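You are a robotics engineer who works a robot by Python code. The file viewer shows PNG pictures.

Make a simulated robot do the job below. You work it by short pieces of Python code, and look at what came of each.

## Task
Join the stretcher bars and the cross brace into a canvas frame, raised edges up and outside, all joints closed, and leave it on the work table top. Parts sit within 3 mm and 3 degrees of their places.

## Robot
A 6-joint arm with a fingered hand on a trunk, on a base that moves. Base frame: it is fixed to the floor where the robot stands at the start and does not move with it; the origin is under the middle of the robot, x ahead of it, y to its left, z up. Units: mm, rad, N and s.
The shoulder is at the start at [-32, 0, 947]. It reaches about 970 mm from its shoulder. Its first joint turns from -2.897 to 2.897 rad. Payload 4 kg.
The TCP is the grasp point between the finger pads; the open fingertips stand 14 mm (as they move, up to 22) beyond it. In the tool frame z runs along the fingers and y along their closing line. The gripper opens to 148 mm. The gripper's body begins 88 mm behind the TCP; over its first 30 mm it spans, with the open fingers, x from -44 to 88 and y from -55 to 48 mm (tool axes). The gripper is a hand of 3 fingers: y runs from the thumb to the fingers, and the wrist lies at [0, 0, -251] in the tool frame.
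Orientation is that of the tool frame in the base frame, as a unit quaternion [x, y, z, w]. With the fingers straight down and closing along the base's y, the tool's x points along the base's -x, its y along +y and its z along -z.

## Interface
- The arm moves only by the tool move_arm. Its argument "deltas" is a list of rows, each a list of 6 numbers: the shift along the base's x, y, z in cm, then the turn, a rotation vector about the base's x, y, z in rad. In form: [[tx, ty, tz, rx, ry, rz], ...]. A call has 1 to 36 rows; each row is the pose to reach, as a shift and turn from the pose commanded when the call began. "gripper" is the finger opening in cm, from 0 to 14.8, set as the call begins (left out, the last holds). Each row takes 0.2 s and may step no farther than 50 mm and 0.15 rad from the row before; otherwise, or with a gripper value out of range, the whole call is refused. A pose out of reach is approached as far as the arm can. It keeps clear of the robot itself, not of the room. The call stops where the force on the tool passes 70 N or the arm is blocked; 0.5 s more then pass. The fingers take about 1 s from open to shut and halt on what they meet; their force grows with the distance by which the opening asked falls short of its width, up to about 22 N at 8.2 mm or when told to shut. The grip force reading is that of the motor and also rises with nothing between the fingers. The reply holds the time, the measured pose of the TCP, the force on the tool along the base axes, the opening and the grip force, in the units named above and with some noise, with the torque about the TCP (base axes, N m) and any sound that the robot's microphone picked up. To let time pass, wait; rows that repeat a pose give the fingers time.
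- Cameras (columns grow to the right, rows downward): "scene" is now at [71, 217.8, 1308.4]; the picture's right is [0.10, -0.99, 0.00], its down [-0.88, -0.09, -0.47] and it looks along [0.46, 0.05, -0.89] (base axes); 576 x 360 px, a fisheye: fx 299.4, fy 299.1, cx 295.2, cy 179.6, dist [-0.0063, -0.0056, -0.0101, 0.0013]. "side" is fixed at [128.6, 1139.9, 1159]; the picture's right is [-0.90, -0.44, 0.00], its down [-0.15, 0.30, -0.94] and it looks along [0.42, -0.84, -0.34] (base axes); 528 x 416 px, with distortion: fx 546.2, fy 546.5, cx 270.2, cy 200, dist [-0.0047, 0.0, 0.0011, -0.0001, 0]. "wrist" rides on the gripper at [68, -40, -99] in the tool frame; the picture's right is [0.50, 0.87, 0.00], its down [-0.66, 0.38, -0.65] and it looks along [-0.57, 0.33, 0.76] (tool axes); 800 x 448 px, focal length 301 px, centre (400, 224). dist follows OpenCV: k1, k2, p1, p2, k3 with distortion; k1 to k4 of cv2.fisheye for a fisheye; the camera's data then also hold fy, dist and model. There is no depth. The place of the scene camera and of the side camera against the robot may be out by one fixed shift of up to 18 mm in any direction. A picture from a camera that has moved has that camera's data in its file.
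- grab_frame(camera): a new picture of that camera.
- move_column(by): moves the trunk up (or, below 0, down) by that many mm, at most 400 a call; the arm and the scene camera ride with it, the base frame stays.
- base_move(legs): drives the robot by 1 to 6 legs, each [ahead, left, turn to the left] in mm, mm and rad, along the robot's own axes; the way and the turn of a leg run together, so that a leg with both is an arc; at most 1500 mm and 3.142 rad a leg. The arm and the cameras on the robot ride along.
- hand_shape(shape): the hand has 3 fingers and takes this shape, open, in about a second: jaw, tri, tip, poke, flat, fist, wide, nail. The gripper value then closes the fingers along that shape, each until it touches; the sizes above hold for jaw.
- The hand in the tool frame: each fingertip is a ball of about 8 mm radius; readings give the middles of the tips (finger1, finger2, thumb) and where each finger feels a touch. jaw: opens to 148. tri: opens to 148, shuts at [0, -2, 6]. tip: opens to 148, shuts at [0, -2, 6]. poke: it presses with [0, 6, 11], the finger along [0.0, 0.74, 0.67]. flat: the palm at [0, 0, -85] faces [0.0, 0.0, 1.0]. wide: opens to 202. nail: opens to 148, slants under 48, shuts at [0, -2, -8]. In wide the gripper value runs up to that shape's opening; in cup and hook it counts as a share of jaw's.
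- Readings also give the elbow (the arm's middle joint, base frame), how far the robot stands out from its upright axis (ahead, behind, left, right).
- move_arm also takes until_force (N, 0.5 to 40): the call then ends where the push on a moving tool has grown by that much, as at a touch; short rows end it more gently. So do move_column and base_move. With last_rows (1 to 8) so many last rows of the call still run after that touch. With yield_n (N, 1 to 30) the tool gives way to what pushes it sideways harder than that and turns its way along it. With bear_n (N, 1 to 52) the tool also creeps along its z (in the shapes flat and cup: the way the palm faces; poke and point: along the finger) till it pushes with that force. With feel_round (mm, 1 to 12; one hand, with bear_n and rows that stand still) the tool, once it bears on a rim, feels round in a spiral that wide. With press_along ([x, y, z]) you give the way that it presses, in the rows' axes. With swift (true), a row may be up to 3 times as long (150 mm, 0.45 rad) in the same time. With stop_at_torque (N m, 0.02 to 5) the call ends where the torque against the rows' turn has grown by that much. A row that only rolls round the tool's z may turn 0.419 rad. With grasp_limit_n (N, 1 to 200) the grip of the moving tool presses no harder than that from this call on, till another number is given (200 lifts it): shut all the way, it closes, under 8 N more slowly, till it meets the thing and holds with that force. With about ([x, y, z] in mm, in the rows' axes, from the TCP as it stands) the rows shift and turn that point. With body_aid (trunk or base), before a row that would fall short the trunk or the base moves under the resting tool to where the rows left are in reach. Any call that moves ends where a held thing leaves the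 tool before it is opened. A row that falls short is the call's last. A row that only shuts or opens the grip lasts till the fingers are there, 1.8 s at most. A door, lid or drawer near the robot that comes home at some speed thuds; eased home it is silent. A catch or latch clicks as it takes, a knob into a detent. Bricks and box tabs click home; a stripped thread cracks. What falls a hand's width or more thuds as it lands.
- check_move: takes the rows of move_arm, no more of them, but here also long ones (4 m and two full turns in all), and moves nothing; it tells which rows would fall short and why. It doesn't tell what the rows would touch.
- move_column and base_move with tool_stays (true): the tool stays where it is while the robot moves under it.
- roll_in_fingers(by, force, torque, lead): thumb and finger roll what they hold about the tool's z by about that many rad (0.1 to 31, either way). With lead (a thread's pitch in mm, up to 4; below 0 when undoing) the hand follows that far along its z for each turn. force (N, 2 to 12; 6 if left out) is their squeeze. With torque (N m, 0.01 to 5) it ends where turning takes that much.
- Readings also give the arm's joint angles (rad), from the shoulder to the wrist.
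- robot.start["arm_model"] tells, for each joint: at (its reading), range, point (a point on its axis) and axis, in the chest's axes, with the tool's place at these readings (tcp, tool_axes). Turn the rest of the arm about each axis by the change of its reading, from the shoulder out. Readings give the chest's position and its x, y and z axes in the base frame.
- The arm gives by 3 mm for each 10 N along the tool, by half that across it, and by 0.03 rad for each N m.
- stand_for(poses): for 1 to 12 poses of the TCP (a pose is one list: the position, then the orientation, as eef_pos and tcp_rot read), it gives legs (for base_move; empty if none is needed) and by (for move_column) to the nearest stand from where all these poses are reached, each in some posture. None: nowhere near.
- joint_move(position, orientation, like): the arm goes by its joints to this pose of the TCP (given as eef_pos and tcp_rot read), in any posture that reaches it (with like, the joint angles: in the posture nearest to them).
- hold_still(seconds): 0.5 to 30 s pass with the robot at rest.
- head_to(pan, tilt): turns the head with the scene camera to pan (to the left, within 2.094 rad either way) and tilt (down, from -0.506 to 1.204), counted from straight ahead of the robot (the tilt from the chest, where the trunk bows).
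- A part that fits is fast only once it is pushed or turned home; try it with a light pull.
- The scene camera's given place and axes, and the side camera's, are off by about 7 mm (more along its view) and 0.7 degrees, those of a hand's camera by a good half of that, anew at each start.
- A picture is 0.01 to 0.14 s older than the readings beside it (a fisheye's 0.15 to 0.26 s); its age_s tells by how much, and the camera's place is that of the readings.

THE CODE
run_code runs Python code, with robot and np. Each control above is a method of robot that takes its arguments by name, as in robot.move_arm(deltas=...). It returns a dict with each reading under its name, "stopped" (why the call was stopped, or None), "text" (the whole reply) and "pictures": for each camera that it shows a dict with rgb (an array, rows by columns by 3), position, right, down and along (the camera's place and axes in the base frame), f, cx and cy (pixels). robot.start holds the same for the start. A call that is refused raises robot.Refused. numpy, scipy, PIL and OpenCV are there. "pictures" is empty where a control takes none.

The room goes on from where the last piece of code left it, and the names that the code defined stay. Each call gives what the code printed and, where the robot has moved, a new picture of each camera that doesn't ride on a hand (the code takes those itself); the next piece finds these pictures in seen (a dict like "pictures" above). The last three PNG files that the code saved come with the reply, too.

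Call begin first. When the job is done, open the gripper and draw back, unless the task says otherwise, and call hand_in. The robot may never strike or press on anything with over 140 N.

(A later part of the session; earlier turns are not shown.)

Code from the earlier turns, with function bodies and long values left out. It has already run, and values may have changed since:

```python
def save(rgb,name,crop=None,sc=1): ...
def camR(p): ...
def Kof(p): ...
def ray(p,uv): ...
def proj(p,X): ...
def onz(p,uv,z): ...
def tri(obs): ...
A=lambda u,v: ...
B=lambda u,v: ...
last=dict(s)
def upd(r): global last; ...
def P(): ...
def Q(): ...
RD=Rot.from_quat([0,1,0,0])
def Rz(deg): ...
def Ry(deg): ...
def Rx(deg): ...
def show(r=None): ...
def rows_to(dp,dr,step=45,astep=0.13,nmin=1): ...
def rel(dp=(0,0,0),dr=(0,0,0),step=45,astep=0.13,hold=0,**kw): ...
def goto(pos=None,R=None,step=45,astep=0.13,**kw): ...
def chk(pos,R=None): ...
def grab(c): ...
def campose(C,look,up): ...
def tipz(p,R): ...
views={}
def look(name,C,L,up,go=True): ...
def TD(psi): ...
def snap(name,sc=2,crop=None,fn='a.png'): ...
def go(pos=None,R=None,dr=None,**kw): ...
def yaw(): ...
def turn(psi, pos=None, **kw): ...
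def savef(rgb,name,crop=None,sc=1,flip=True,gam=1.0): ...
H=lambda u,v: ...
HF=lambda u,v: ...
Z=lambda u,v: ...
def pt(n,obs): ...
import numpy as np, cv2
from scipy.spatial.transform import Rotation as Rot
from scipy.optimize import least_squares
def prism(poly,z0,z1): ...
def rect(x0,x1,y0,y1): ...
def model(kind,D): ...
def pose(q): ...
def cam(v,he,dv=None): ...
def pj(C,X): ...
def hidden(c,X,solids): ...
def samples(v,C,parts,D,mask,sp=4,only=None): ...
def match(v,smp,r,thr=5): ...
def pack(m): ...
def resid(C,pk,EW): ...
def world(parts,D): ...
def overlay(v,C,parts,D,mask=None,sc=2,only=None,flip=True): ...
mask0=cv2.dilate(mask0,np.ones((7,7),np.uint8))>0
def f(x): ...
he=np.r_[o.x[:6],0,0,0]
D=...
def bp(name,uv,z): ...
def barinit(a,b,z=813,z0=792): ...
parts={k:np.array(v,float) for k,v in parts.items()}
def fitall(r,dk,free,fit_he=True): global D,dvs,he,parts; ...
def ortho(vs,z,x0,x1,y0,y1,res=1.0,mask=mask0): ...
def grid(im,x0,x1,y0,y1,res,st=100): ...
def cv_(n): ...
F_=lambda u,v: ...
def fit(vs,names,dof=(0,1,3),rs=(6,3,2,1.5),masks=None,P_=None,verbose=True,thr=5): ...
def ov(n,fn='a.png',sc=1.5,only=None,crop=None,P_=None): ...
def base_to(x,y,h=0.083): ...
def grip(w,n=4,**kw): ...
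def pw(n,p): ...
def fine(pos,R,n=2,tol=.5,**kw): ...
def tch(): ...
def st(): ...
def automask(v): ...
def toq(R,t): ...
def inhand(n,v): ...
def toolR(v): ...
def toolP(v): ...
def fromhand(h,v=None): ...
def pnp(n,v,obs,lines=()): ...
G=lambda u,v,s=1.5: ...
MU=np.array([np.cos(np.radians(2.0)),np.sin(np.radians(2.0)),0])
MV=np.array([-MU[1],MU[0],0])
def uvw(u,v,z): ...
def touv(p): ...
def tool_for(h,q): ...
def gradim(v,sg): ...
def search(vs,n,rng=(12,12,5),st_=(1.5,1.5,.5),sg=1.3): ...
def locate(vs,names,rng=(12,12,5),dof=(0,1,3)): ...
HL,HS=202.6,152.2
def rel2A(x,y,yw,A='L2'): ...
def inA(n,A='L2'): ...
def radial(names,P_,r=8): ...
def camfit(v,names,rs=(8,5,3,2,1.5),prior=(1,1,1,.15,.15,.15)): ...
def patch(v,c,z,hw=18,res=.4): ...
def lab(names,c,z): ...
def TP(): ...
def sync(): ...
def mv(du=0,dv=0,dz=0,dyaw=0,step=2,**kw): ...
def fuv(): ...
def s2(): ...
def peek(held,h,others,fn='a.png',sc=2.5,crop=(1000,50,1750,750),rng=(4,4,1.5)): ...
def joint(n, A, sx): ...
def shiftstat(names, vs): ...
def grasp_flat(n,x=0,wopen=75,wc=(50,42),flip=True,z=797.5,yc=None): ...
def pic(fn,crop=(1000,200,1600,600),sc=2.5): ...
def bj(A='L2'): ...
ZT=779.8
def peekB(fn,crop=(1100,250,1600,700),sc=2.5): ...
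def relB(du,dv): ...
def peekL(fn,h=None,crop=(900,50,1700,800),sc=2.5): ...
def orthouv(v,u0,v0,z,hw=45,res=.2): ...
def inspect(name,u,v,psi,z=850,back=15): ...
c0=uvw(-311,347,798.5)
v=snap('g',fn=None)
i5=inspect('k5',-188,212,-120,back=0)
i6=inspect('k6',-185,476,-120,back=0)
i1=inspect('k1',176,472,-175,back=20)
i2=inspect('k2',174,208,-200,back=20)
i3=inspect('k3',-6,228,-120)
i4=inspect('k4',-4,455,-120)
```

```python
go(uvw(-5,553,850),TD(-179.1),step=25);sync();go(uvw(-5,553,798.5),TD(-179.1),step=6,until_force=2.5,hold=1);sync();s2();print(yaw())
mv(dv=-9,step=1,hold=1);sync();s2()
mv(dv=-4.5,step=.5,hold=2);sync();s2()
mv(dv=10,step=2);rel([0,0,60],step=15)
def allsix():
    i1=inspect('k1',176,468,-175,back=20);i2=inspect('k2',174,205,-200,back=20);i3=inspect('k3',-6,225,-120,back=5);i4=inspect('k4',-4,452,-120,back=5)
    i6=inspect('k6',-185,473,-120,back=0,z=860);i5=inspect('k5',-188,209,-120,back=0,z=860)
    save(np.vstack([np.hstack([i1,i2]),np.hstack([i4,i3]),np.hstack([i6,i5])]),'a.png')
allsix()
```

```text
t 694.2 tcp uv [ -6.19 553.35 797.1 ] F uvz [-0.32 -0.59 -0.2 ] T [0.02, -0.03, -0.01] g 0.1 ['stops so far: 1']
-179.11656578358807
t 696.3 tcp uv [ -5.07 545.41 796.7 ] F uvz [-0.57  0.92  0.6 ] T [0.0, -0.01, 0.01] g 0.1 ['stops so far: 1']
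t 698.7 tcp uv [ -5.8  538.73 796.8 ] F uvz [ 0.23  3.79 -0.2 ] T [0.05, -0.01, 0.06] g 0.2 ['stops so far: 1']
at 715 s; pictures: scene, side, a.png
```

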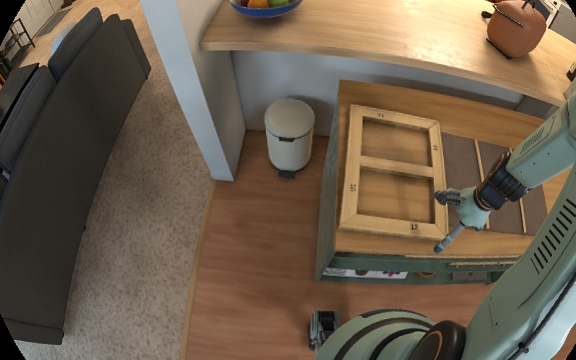

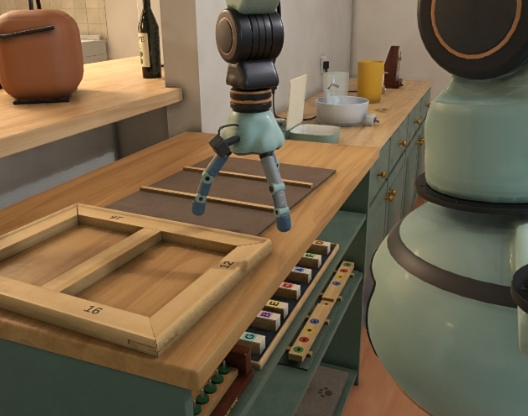

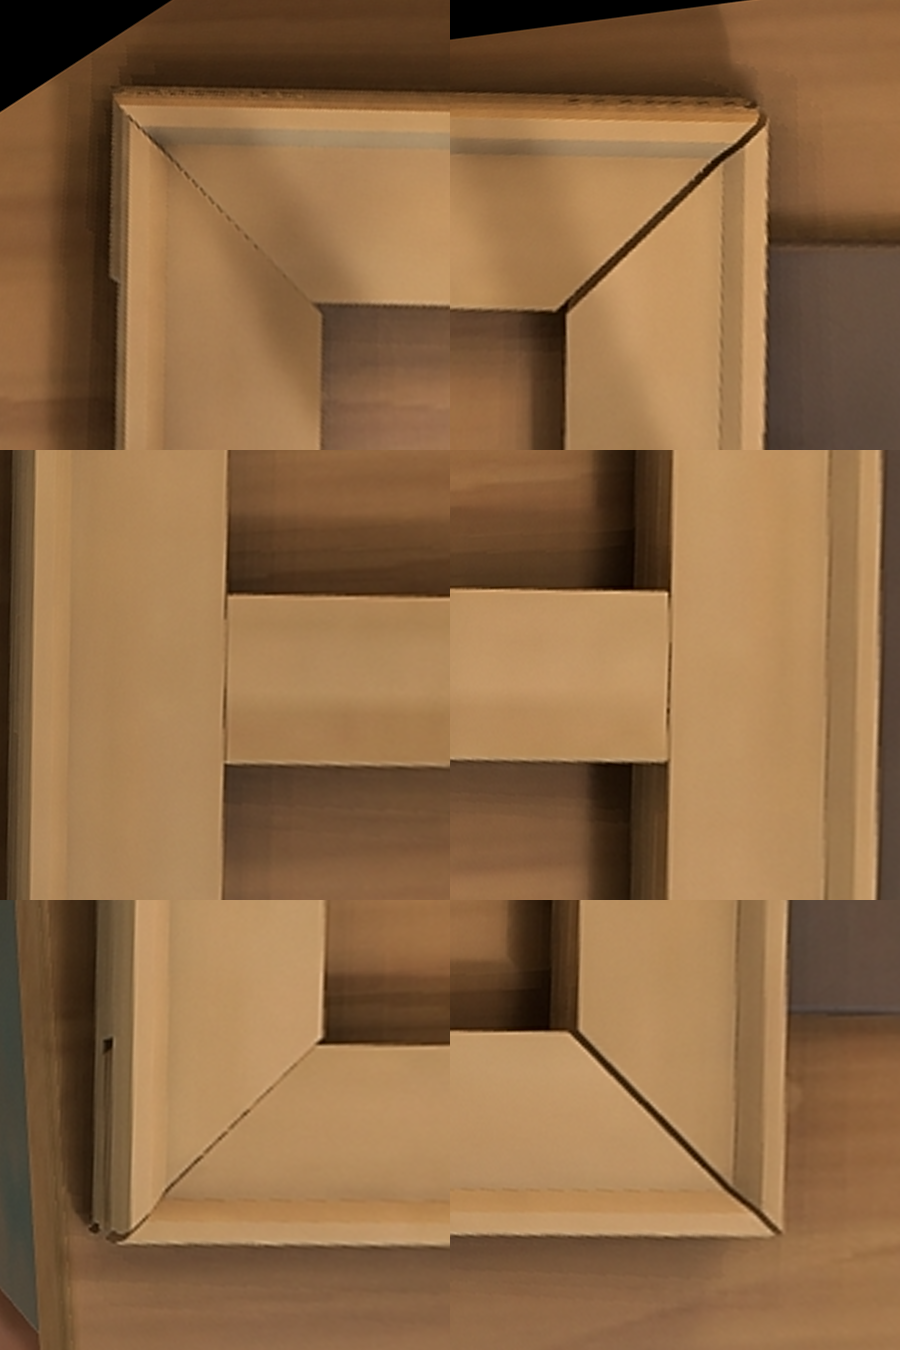

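```python
go(uvw(60,341,880),TD(-89.1),step=30)
go(uvw(166,341,850),TD(-89.1),step=25);sync();go(uvw(166,341,798.7),TD(-89.1),step=5,until_force=2.5,hold=1);sync();s2();print(yaw())
mv(du=-12,step=1,hold=1);sync();s2();print(last.get('touch'))
v=snap('g',fn=None);savef(v['rgb'],'b.png',None,1.5)
```

```text
t 721.2 tcp uv [166.05 339.51 799.3 ] F uvz [ 0.46 -1.12  0.3 ] T [0.04, -0.05, 0.03] g 0.0 ['stops so far: 1']
-89.25812829945555
t 723.9 tcp uv [154.54 339.51 799.9 ] F uvz [1.71 0.24 0.6 ] T [-0.08, -0.01, 0.04] g 0.0 ['stops so far: 1']
[[70.0, 33.2, 1.2], [-70.5, 32.4, 2.2], None]
at 724 s; pictures: scene, side, b.png
```

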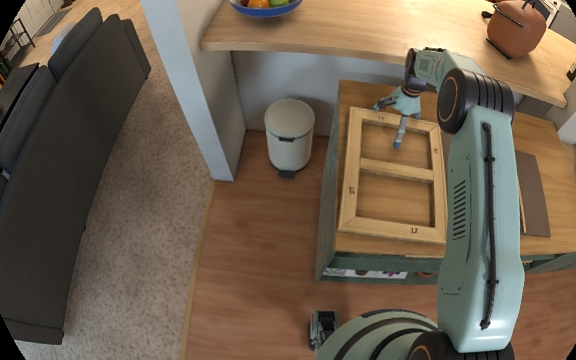

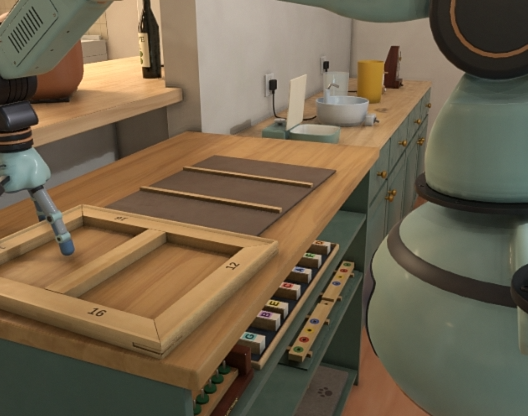

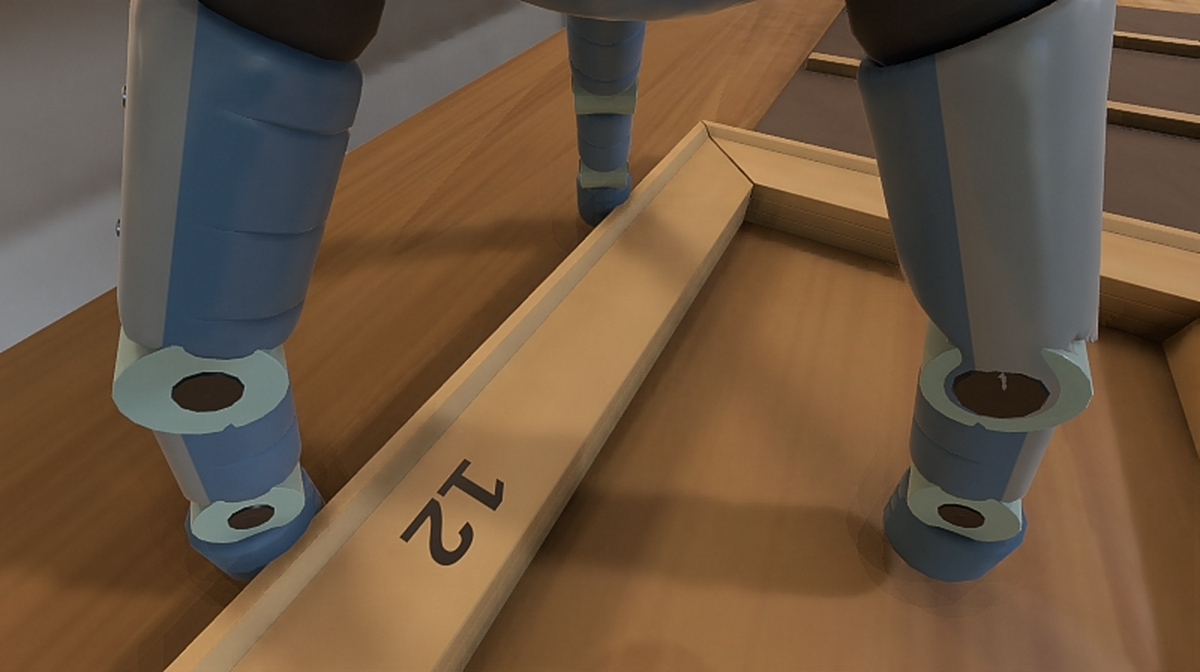

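```python
mv(du=7,step=2);rel([0,0,55],step=10)
def allsix(du=0,dv=0,fn='a.png'):
    turn(-150,uvw(100,420,880))
    i1=inspect('k1',176+du,468+dv,-175,back=20);i2=inspect('k2',174+du,205+dv,-200,back=20);i3=inspect('k3',-6+du,225+dv,-120,back=5);i4=inspect('k4',-4+du,452+dv,-120,back=5)
    i6=inspect('k6',-185+du,473+dv,-120,back=0,z=865);i5=inspect('k5',-188+du,209+dv,-120,back=0,z=865)
    save(np.vstack([np.hstack([i1,i2]),np.hstack([i4,i3]),np.hstack([i6,i5])]),fn)
allsix(-10)
```

```text
at 743 s; pictures: scene, side, a.png
```

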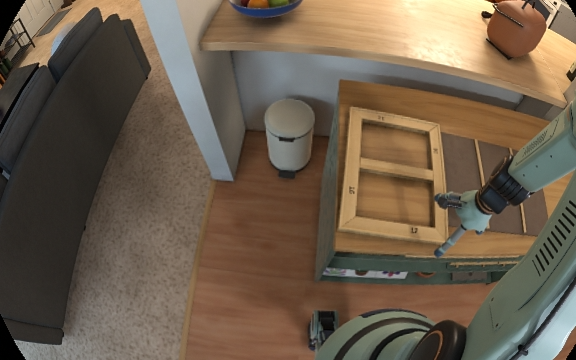

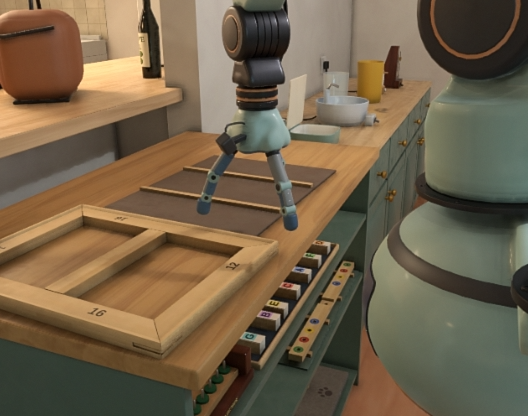

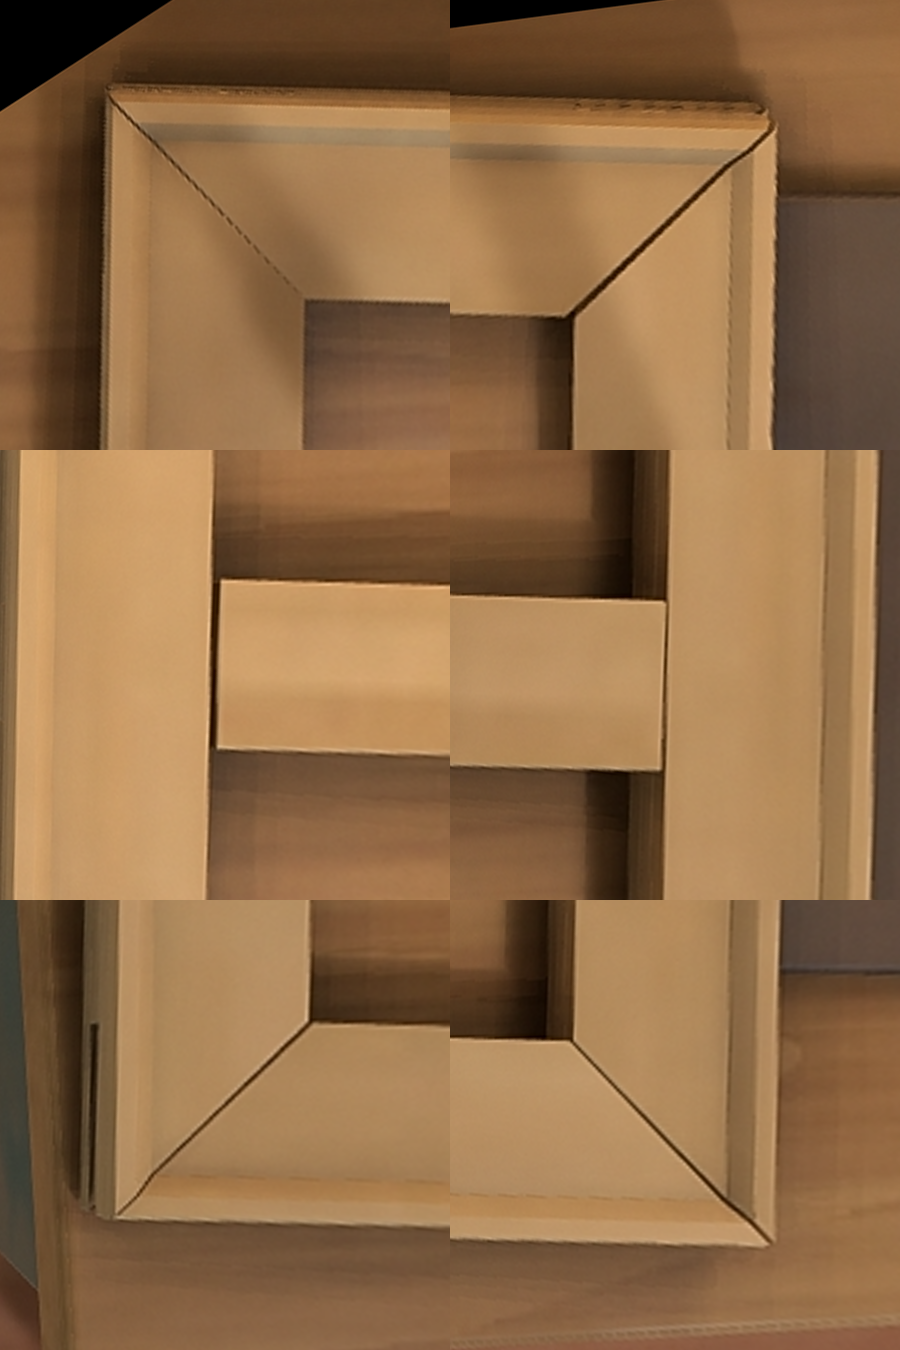

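```python
def shift(a,b,m=30,res=.2):
    a=a.astype(np.float32).mean(2);b=b.astype(np.float32).mean(2)
    r=cv2.matchTemplate(b,a[m:-m,m:-m],cv2.TM_CCOEFF_NORMED);i,j=np.unravel_index(r.argmax(),r.shape)
    return np.array([-(i-m)*res,-(j-m)*res,r.max()])
def creep(u,v,done,w0=148,dw=1.5,wmin=110,hw=18):
    # close the hand step by step and watch the spot (u,v) move
    ref=orthouv(snap('g',fn=None),u,v,ZT+18.3,hw);w_=w0;d=np.zeros(3)
    while w_>wmin:
        w_-=dw;grip(w_,2);im=orthouv(snap('g',fn=None),u,v,ZT+18.3,hw);d=shift(ref,im)
        print(round(w_,1),'moved',d,'touch',last.get('touch'))
        if done(d): break
    return ref,im,w_
turn(-149,uvw(60,400,880));go(uvw(121,447,850),step=20);sync();go(uvw(121,447,798.7),TD(-149),step=5,until_force=2.5,hold=1);sync();s2()
v=snap('g',fn=None);savef(v['rgb'],'a.png',None,1.2);save(orthouv(v,151,452,ZT+18.3,18),'b.png',None,2)
print([touv(P()+Q().apply(t)) for t in last['fingertips']])
```

```text
t 748.7 tcp uv [121.25 446.34 798.5 ] F uvz [ 0.66 -1.22 -0.4 ] T [-0.02, 0.01, 0.01] g 0.0 ['stops so far: 1']
[array([202.5 , 445.14, 794.02]), array([ 78.32, 375.44, 793.87]), array([ 81.42, 517.65, 794.41])]
at 749 s; pictures: scene, side, a.png, b.png
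```

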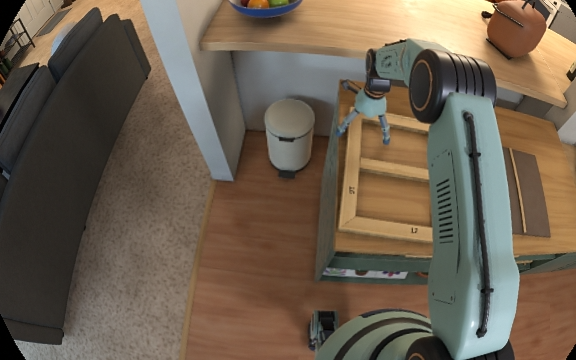

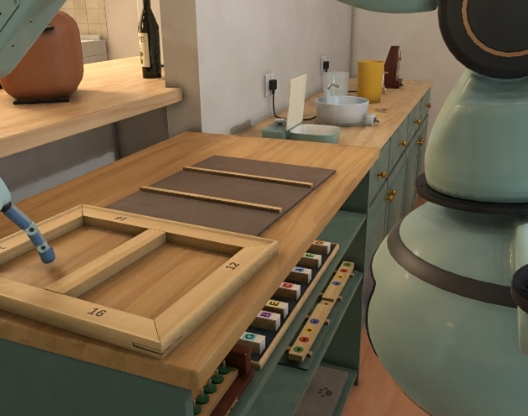

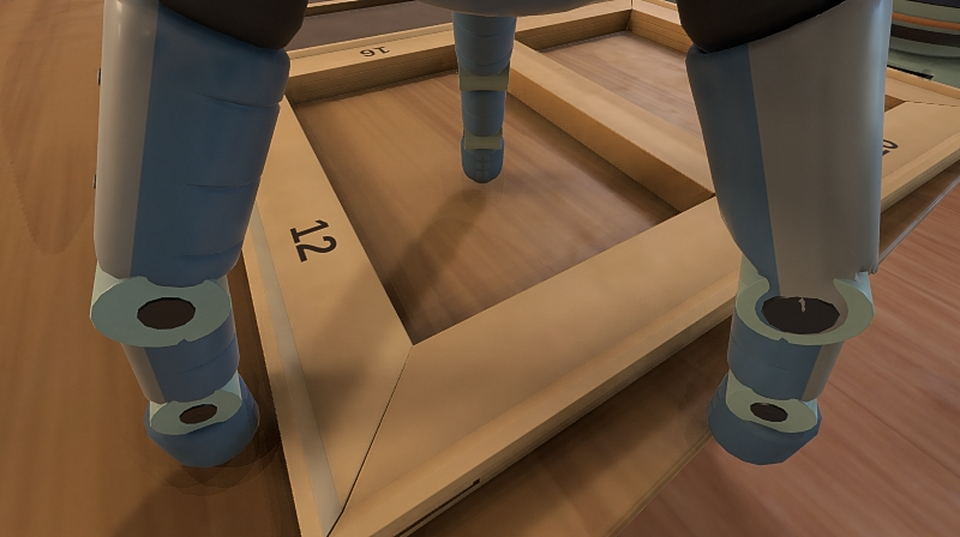

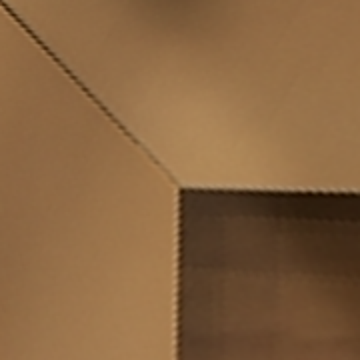

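```python
refA=orthouv(views['g'],75,207,ZT+18.3,22)
ref,im,w_=creep(151,452,lambda d:d[0]<=-2.7,dw=1.5,wmin=124)
imA=orthouv(views['g'],75,207,ZT+18.3,22);print('A moved',shift(refA,imA))
save(np.hstack([ref,im]),'a.png',None,2)
grip(148,3);mv(du=3,step=1.5);rel([0,0,55],step=10)
```

```text
146.5 moved [0. 0. 1.] touch None
145.0 moved [0. 0. 1.] touch None
143.5 moved [0. 0. 1.] touch None
142.0 moved [0. 0. 1.] touch None
140.5 moved [0. 0. 1.] touch None
139.0 moved [-0.8   0.    0.99] touch None
137.5 moved [-0.8   0.    0.99] touch None
136.0 moved [-0.8   0.    0.99] touch None
134.5 moved [-0.8   0.    0.99] touch None
133.0 moved [-1.   -0.2   0.99] touch [[58.5, 34.2, 3.2], None, None]
131.5 moved [-1.2  -0.2   0.99] touch [[57.6, 33.9, 4.9], None, None]
130.0 moved [-6.   0.4  0.6] touch None
A moved [0.2  0.2  0.96]
at 767 s; pictures: scene, side, a.png
```

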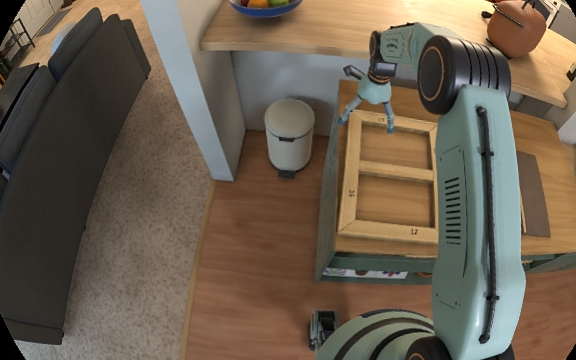

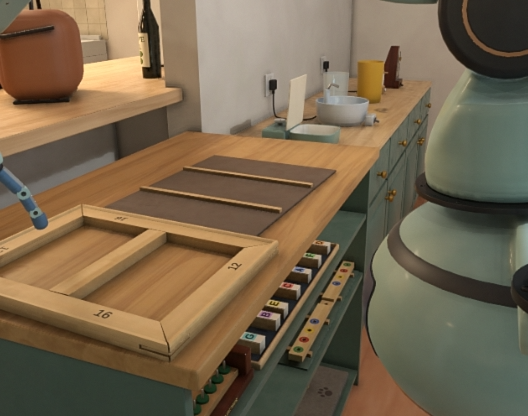

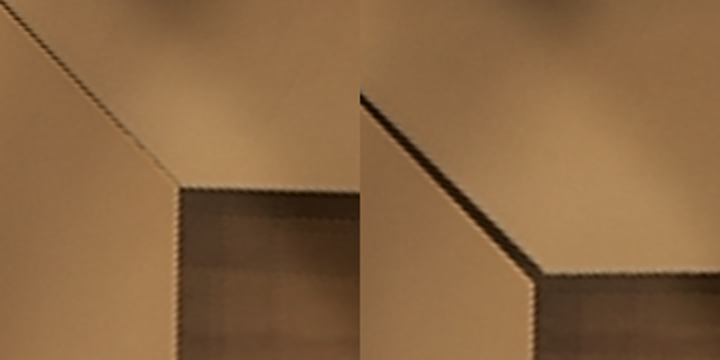

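```python
allsix(-14)
base_to(55,570)
```

```text
base [50.6, 571.4, 0.071] None
at 783 s; pictures: scene, side, a.png
```

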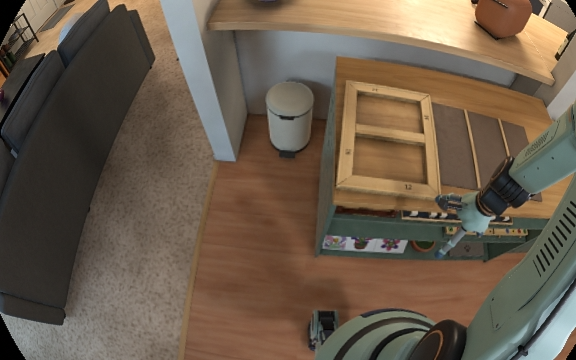

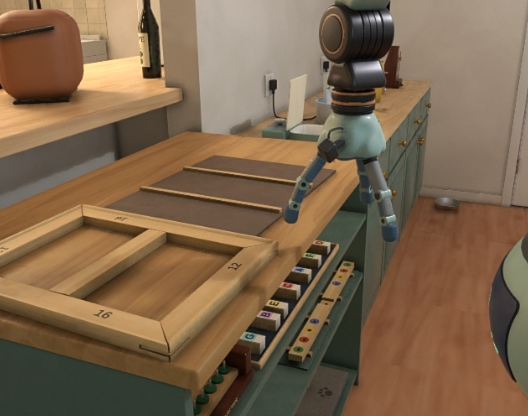

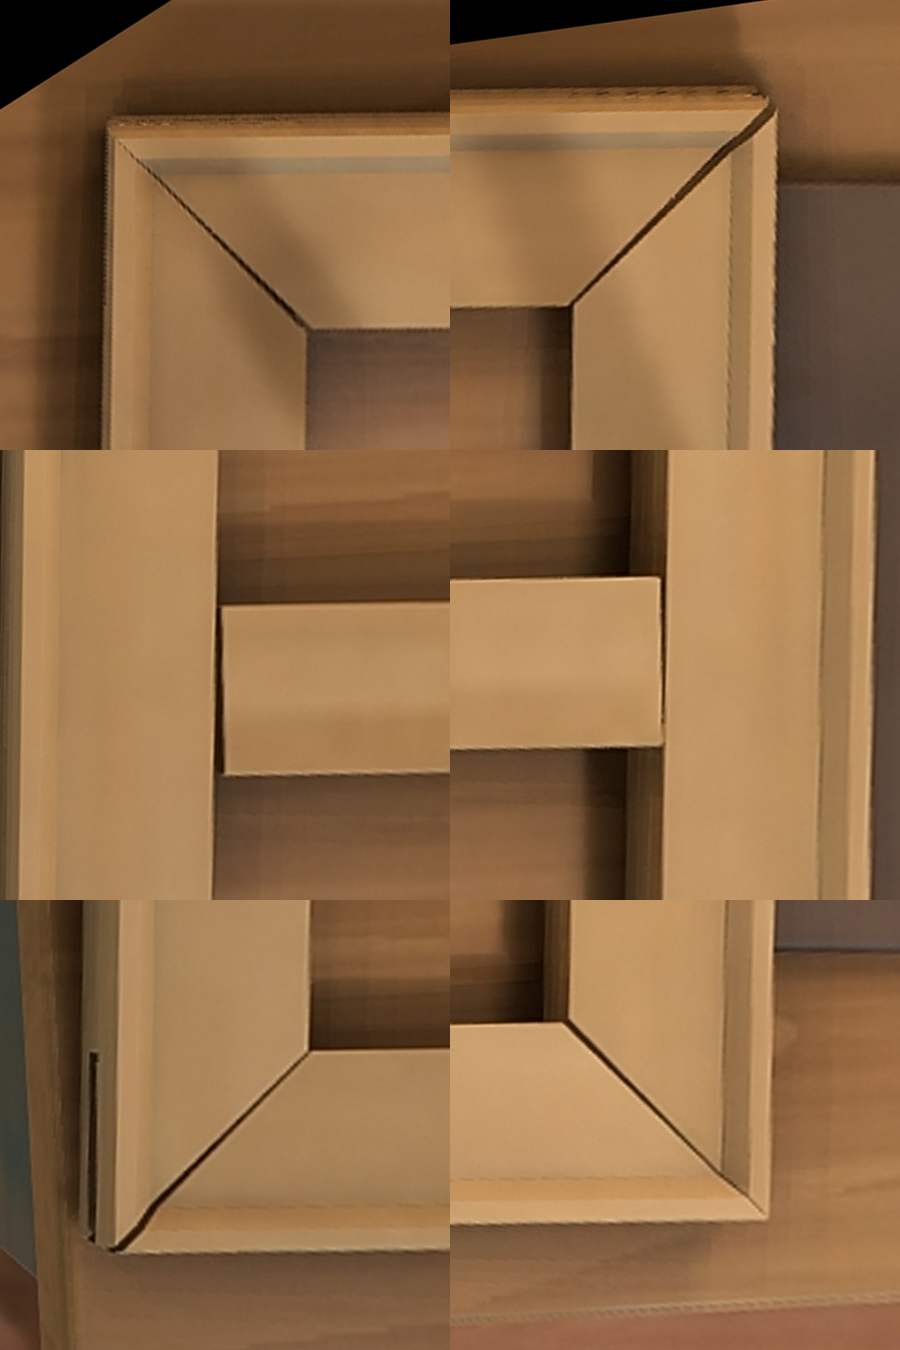

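```python
def setframe(fl,fr,nl,nr):
    fl,fr,nl,nr=[uvw(*c,ZT) for c in(fl,fr,nl,nr)]
    def bar(a,b):
        d=b-a;yw=np.degrees(np.arctan2(d[1],d[0]));n_=np.array([-d[1],d[0],0])/np.linalg.norm(d);return np.r_[(a+b)/2-39.8*n_,yw,0,0]
    parts['L2']=bar(nr,fr);parts['L1']=bar(fl,nl);parts['S2']=bar(fr,fl);parts['S1']=bar(nl,nr)
    parts['B']=np.r_[(fl+fr+nl+nr)/4,parts['S2'][3],0,0]
setframe((140.8,452),(143.6,225.2),(-184.2,456.2),(-181.2,230.2))
go(uvw(-280,345,860),TD(-88.8),step=25);sync();go(uvw(-279,345,798.5),TD(-88.8),step=6,until_force=2.5,hold=1);sync();s2();print(yaw())
def s1state():
    v=snap('g',fn=None);locate([v],['S1'],rng=(3,1,1.2));fit([v],['S1','L2','B'],dof=(0,3),rs=(2,1.5),verbose=False);print('yaws: S1',parts['S1'][3]+90,'B',parts['B'][3]-90,'A',parts['L2'][3],'tool',yaw()+90)
s1state()
mv(du=8,step=.8,hold=1);sync();s2();s1state()
```

```text
t 787.7 tcp uv [-280.64  344.6   799.6 ] F uvz [0.23 0.79 0.1 ] T [-0.02, 0.0, 0.01] g 0.1 ['stops so far: 1']
-88.4222067080294
S1 uvz [-222.31  341.28  779.8 ] yaw-2 -89.24 rp [0. 0.] moved [ 0.24 -1.39  0.   -0.  ]
yaws: S1 2.7676557249799885 B 3.4342076494470604 A 2.2662210797066944 tool 1.620476941721165
t 791.3 tcp uv [-271.8  345.7  799.9] F uvz [-1.22 -0.46  0.6 ] T [0.02, 0.02, 0.05] g 0.1 ['stops so far: 1']
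S1 uvz [-221.22  340.36  779.8 ] yaw-2 -89.65 rp [0. 0.] moved [ 1.12 -0.87  0.   -0.42]
yaws: S1 2.3471288759713644 B 4.065708852333401 A 1.6891544997460208 tool 1.9446262010494735
at 792 s; pictures: scene, side
```

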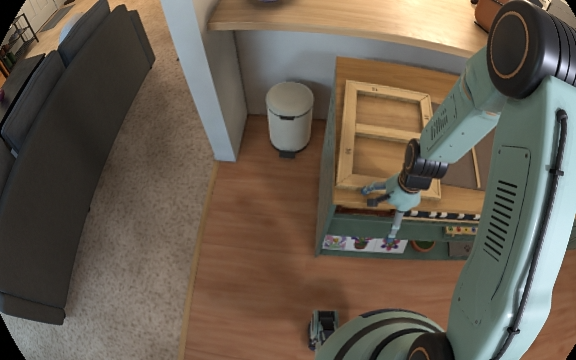

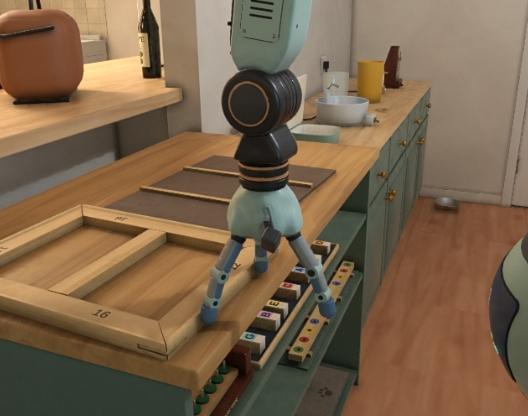

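```python
def s1state():
    v=snap('g',fn=None);locate([v],['S1'],rng=(3,0,1.2));y_=parts['S1'][3]+90;print('S1 yaw',round(y_,2),'tool',round(Rot.from_matrix(toolR(v)@RD.as_matrix().T).as_rotvec(degrees=True)[2]+90,2),last.get('touch'));return y_
mv(du=1,dyaw=-.9,step=.5,hold=1);sync();s2();y_=s1state()
for k in range(4):
    if y_<1.45: break
    mv(du=1.3,step=.5,hold=1);sync();s2();y_=s1state()
```

```text
t 792.9 tcp uv [-269.47  346.42  799.5 ] F uvz [-0.61 -0.18  1.1 ] T [0.03, 0.01, 0.07] g 0.2 ['stops so far: 1']
S1 uvz [-218.29  340.72  779.8 ] yaw-2 -90.59 rp [0. 0.] moved [ 2.92  0.46  0.   -0.94]
S1 yaw 1.41 tool 0.78 [[75.1, 49.1, 4.2], None, None]
at 793 s; pictures: scene, side
```

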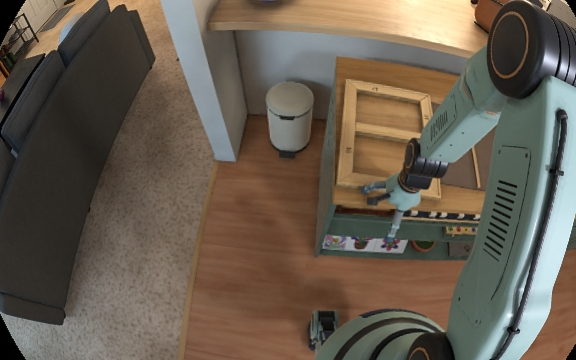

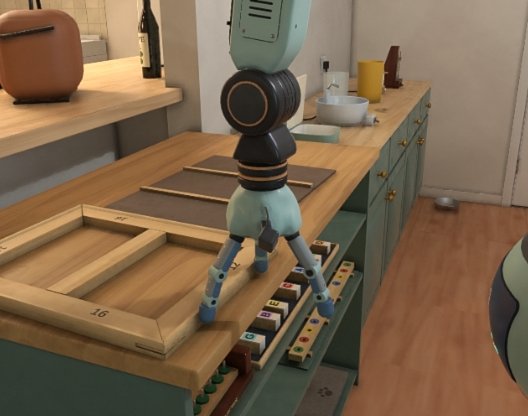

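```python
mv(du=-8,step=3);rel([0,0,80],step=20)
go(uvw(-100,345,950),TD(-110),step=30)
base_to(180,590)
def topview(name='tv',fn='a.png'):
    c=touv(parts['B']);p,R=campose(uvw(c[0],c[1]-75,1190),uvw(c[0],c[1]-75,800),MV)
    go(np.r_[P()[:2],max(P()[2],930)]);turn(-120,p);go(p,R);upd(robot.hold_still(seconds=.5));v=snap(name,fn=None)
    names=['L2','L1','S1','S2','B']
    for n in names: parts[n][2]=ZT;parts[n][4:]=0
    # common shift and height first, then each part
    for r in(5,3,2):
        C=cam(v,he);pk=pack(match(v,samples(v,C,parts,D,mask0,4,names),r,8))
        def app(x):
            o={}
            for n in names: q=parts[n].copy();q[:3]+=x[:3];o[n]=q
            return o
        o=least_squares(lambda x:np.r_[resid(C,pk,world(app(x),D)),x*.1],np.zeros(3),loss='cauchy',f_scale=r/3);parts.update(app(o.x))
    fit([v],names,rs=(2.5,1.5,1.5),verbose=False);print('z',parts['B'][2])
    for n,nom in(('L1',[0,2*HS,0,180]),('S2',[HL,HS,0,90]),('S1',[-HL,HS,0,-90]),('B',[0,HS,0,90])):
        e=inA(n)-nom;e[3]=(e[3]+180)%360-180;print(n,'off its place',e[[0,1,3]])
    print('A',touv(parts['L2']),parts['L2'][3])
    im=cv2.resize(np.ascontiguousarray(v['rgb']),None,fx=3,fy=3,interpolation=cv2.INTER_CUBIC);save(im[30:900,650:1750],fn)
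    go(p,TD(-120))
    return v
setframe((147.5,452),(144.5,225.2),(-178,456.2),(-181,230.2))
v=topview();save(overlay(v,cam(v,he),parts,D,mask0,3,['L2','L1','S1','S2','B'],flip=False)[30:900,650:1750],'b.png')
```

```text
base [182.2, 592.8, 0.091] None
z 780.9098094022675
L1 off its place [0.79 1.48 0.5 ]
S2 off its place [-0.15 -0.21  0.34]
S1 off its place [0.01 0.51 0.3 ]
B off its place [-0.52  1.74  0.4 ]
A [-18.7  188.04 780.91] 1.1301304963225258
at 805 s; pictures: scene, side, a.png, b.png
```

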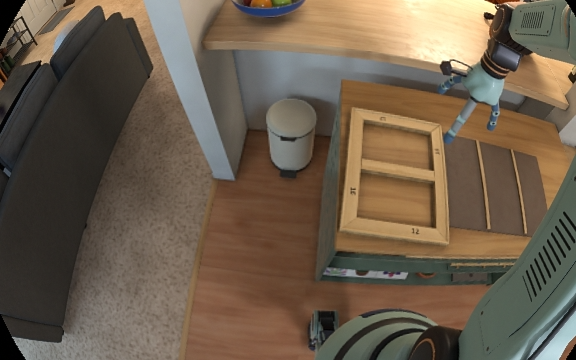

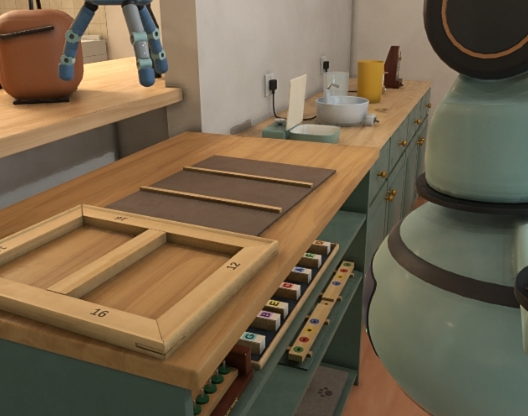

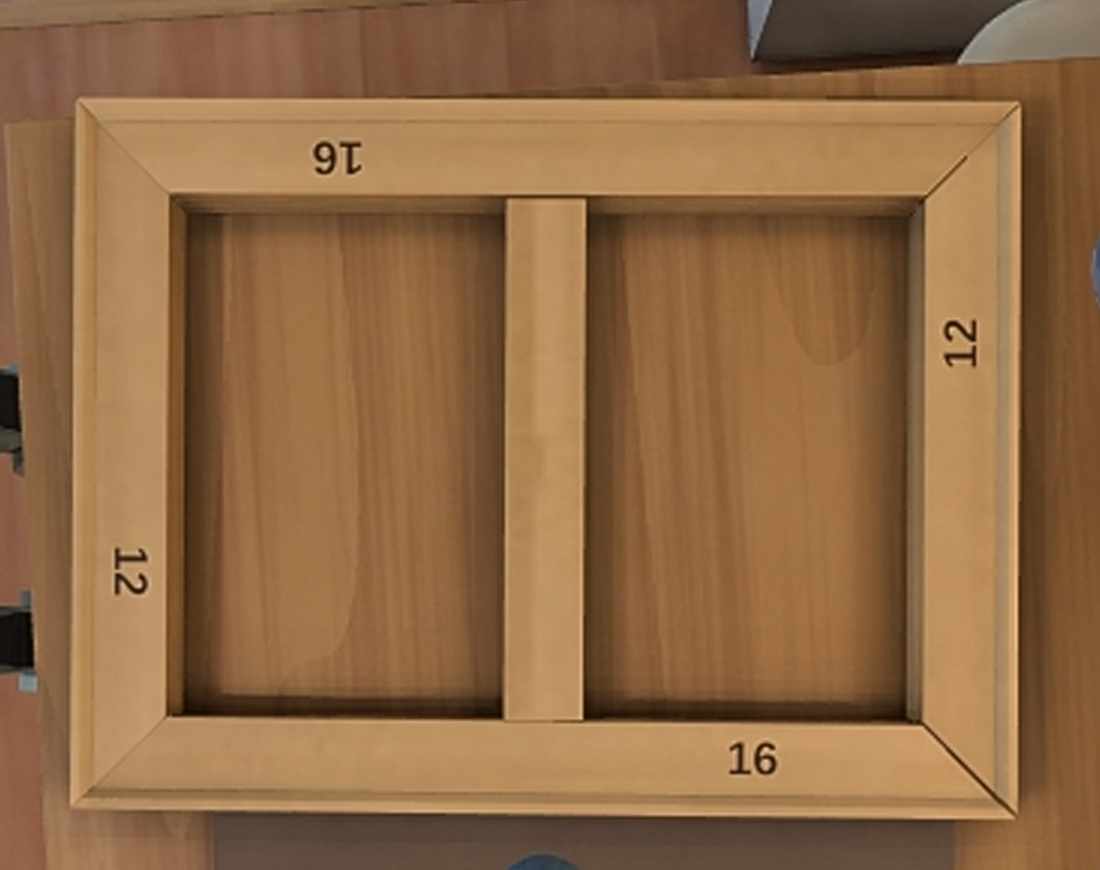

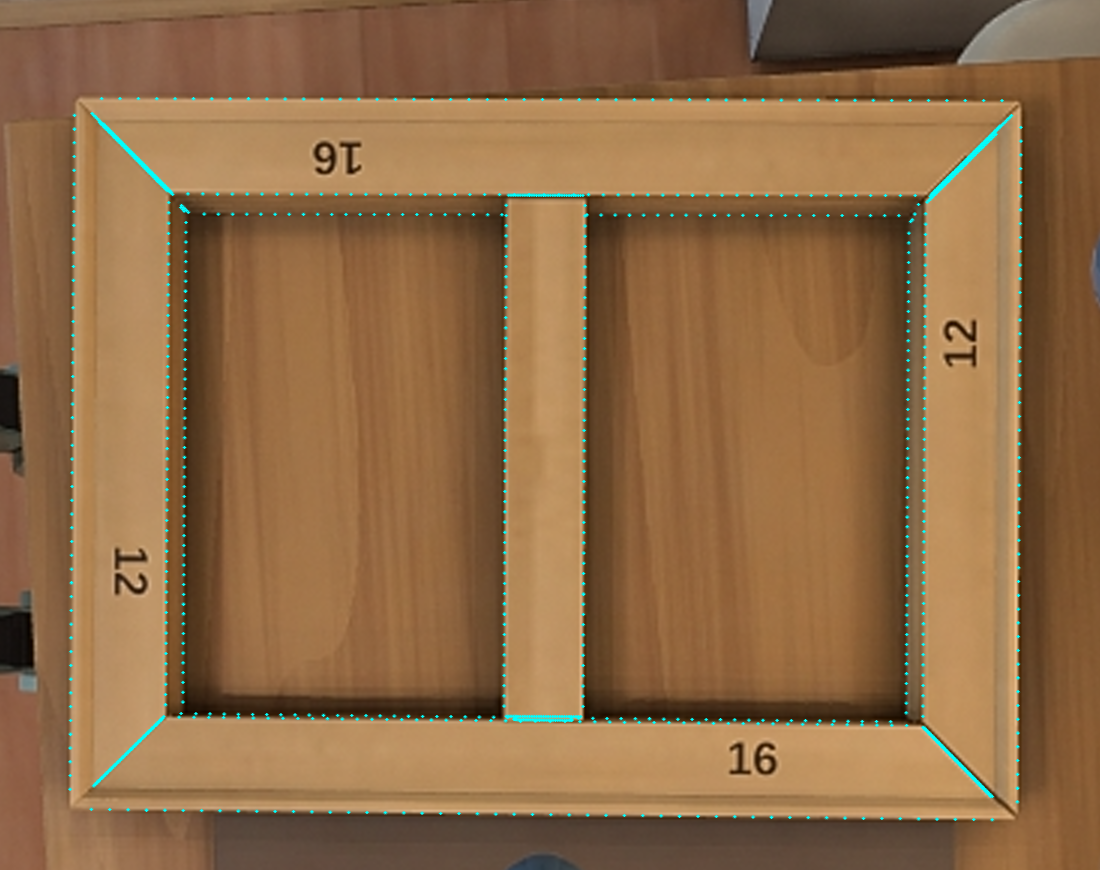

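```python
turn(-149,uvw(60,400,900),step=30);go(uvw(117,438,850),step=20);sync();go(uvw(117,438,798.7),TD(-149),step=5,until_force=2.5,hold=1);sync();s2()
print([touv(P()+Q().apply(t)) for t in last['fingertips']])
def twin(): v=snap('g',fn=None);return orthouv(v,147,453,ZT+18.3,18),orthouv(v,75,207,ZT+18.3,22)
ref,refA=twin();seq=[ref]
for k in range(14):
    mv(dv=-(1.5 if k<2 else .7),step=.7,hold=1);im,imA=twin();d=shift(ref,im);print(k,touv(toolP(views['g'])),'corner',d,'A',shift(refA,imA),fuv())
    if d[1]<-.3: seq.append(im)
    if d[1]<=-2.3 or d[2]<.8: break
save(np.hstack(seq[:1]+seq[1:][-4:]),'a.png',None,1.6)
```

```text
t 811.6 tcp uv [117.34 437.57 798.7 ] F uvz [ 0.99 -0.23  0.7 ] T [0.0, 0.03, -0.03] g 0.2 ['stops so far: 1']
[array([199.77, 436.55, 792.87]), array([ 75.57, 366.88, 792.85]), array([ 77.45, 509.88, 792.89])]
0 [116.38 435.34 799.56] corner [-1.2  -0.4   0.99] A [-2.2  -3.    0.92] [0.91 0.37 0.5 ]
1 [115.97 433.71 797.8 ] corner [-0.4  -0.2   0.98] A [-0.2   1.6   0.96] [ 1.2  -0.14 -0.1 ]
2 [116.27 431.09 798.91] corner [-0.4  -1.8   0.98] A [0.4  0.   0.94] [ 0.31  0.19 -0.1 ]
3 [116.38 431.08 798.91] corner [-0.2  -1.8   0.97] A [ 0.4  -0.2   0.94] [ 0.29 -0.21 -1.5 ]
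4 [116.02 431.47 797.22] corner [-0.8  -0.2   0.96] A [0.2  3.4  0.97] [-0.98  0.63  0.4 ]
5 [116.19 430.71 798.19] corner [-0.8  -0.4   0.95] A [-0.6   0.6   0.95] [-0.09  0.3   0.  ]
6 [116.2  430.81 798.19] corner [-0.8  -0.2   0.95] A [-0.6   0.8   0.95] [-0.29  0.41 -0.4 ]
7 [117.51 430.03 797.45] corner [ 0.4  -0.6   0.88] A [1.2 3.2 0.9] [ 0.19 -0.21  0.5 ]
8 [116.4  429.12 798.33] corner [-1.   -1.6   0.81] A [-1.    1.2   0.93] [-0.08  0.5   1.  ]
9 [115.89 428.64 798.83] corner [-0.4  -2.    0.77] A [-1.    1.    0.91] [ 0.18 -0.51 -0.2 ]
at 823 s; pictures: scene, side, a.png
```

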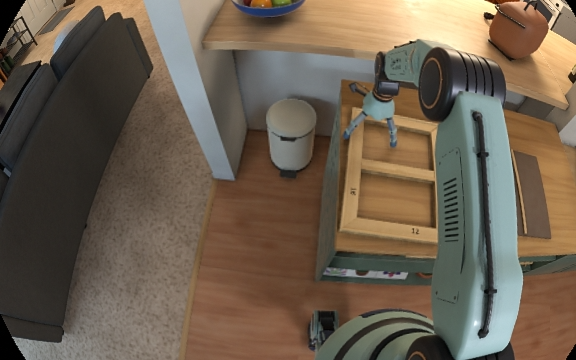

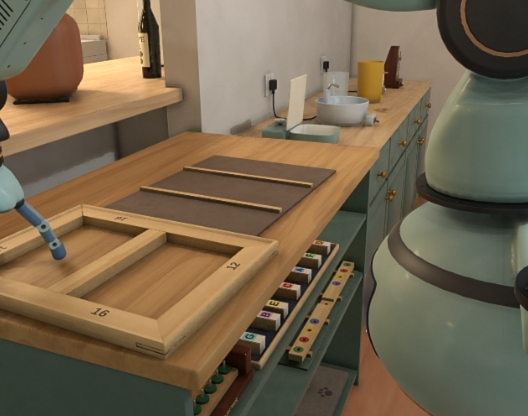

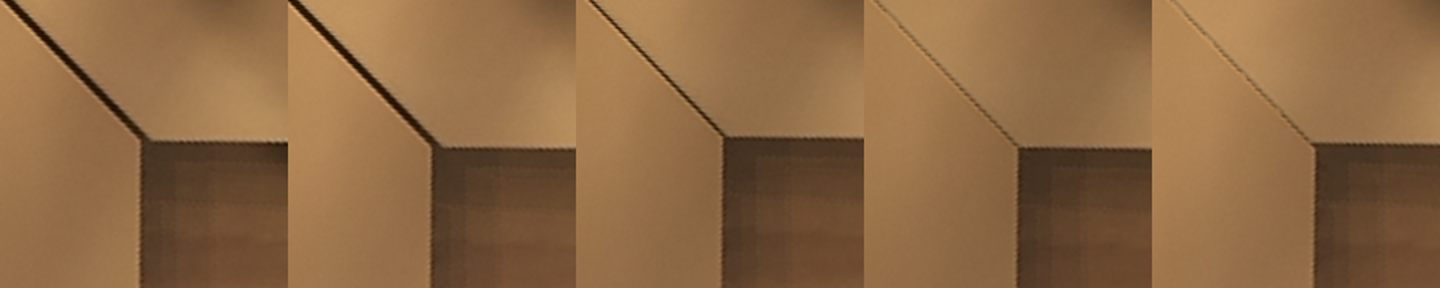

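```python
mv(dv=-1,step=.5,hold=1);im,_=twin();save(im,'c.png',None,2)
mv(dv=5,du=1.5,step=1.5);rel([0,0,55],step=10)
allsix(-12)
v=topview(fn='b.png')
```

```text
z 779.2373150722249
L1 off its place [ 0.4  -0.29  0.07]
S2 off its place [ 0.47 -0.9   0.19]
S1 off its place [0.21 0.76 0.29]
B off its place [0.01 1.07 0.42]
A [-18.29 186.81 779.24] 1.2639960456064143
at 847 s; pictures: scene, side, c.png, a.png, b.png
```

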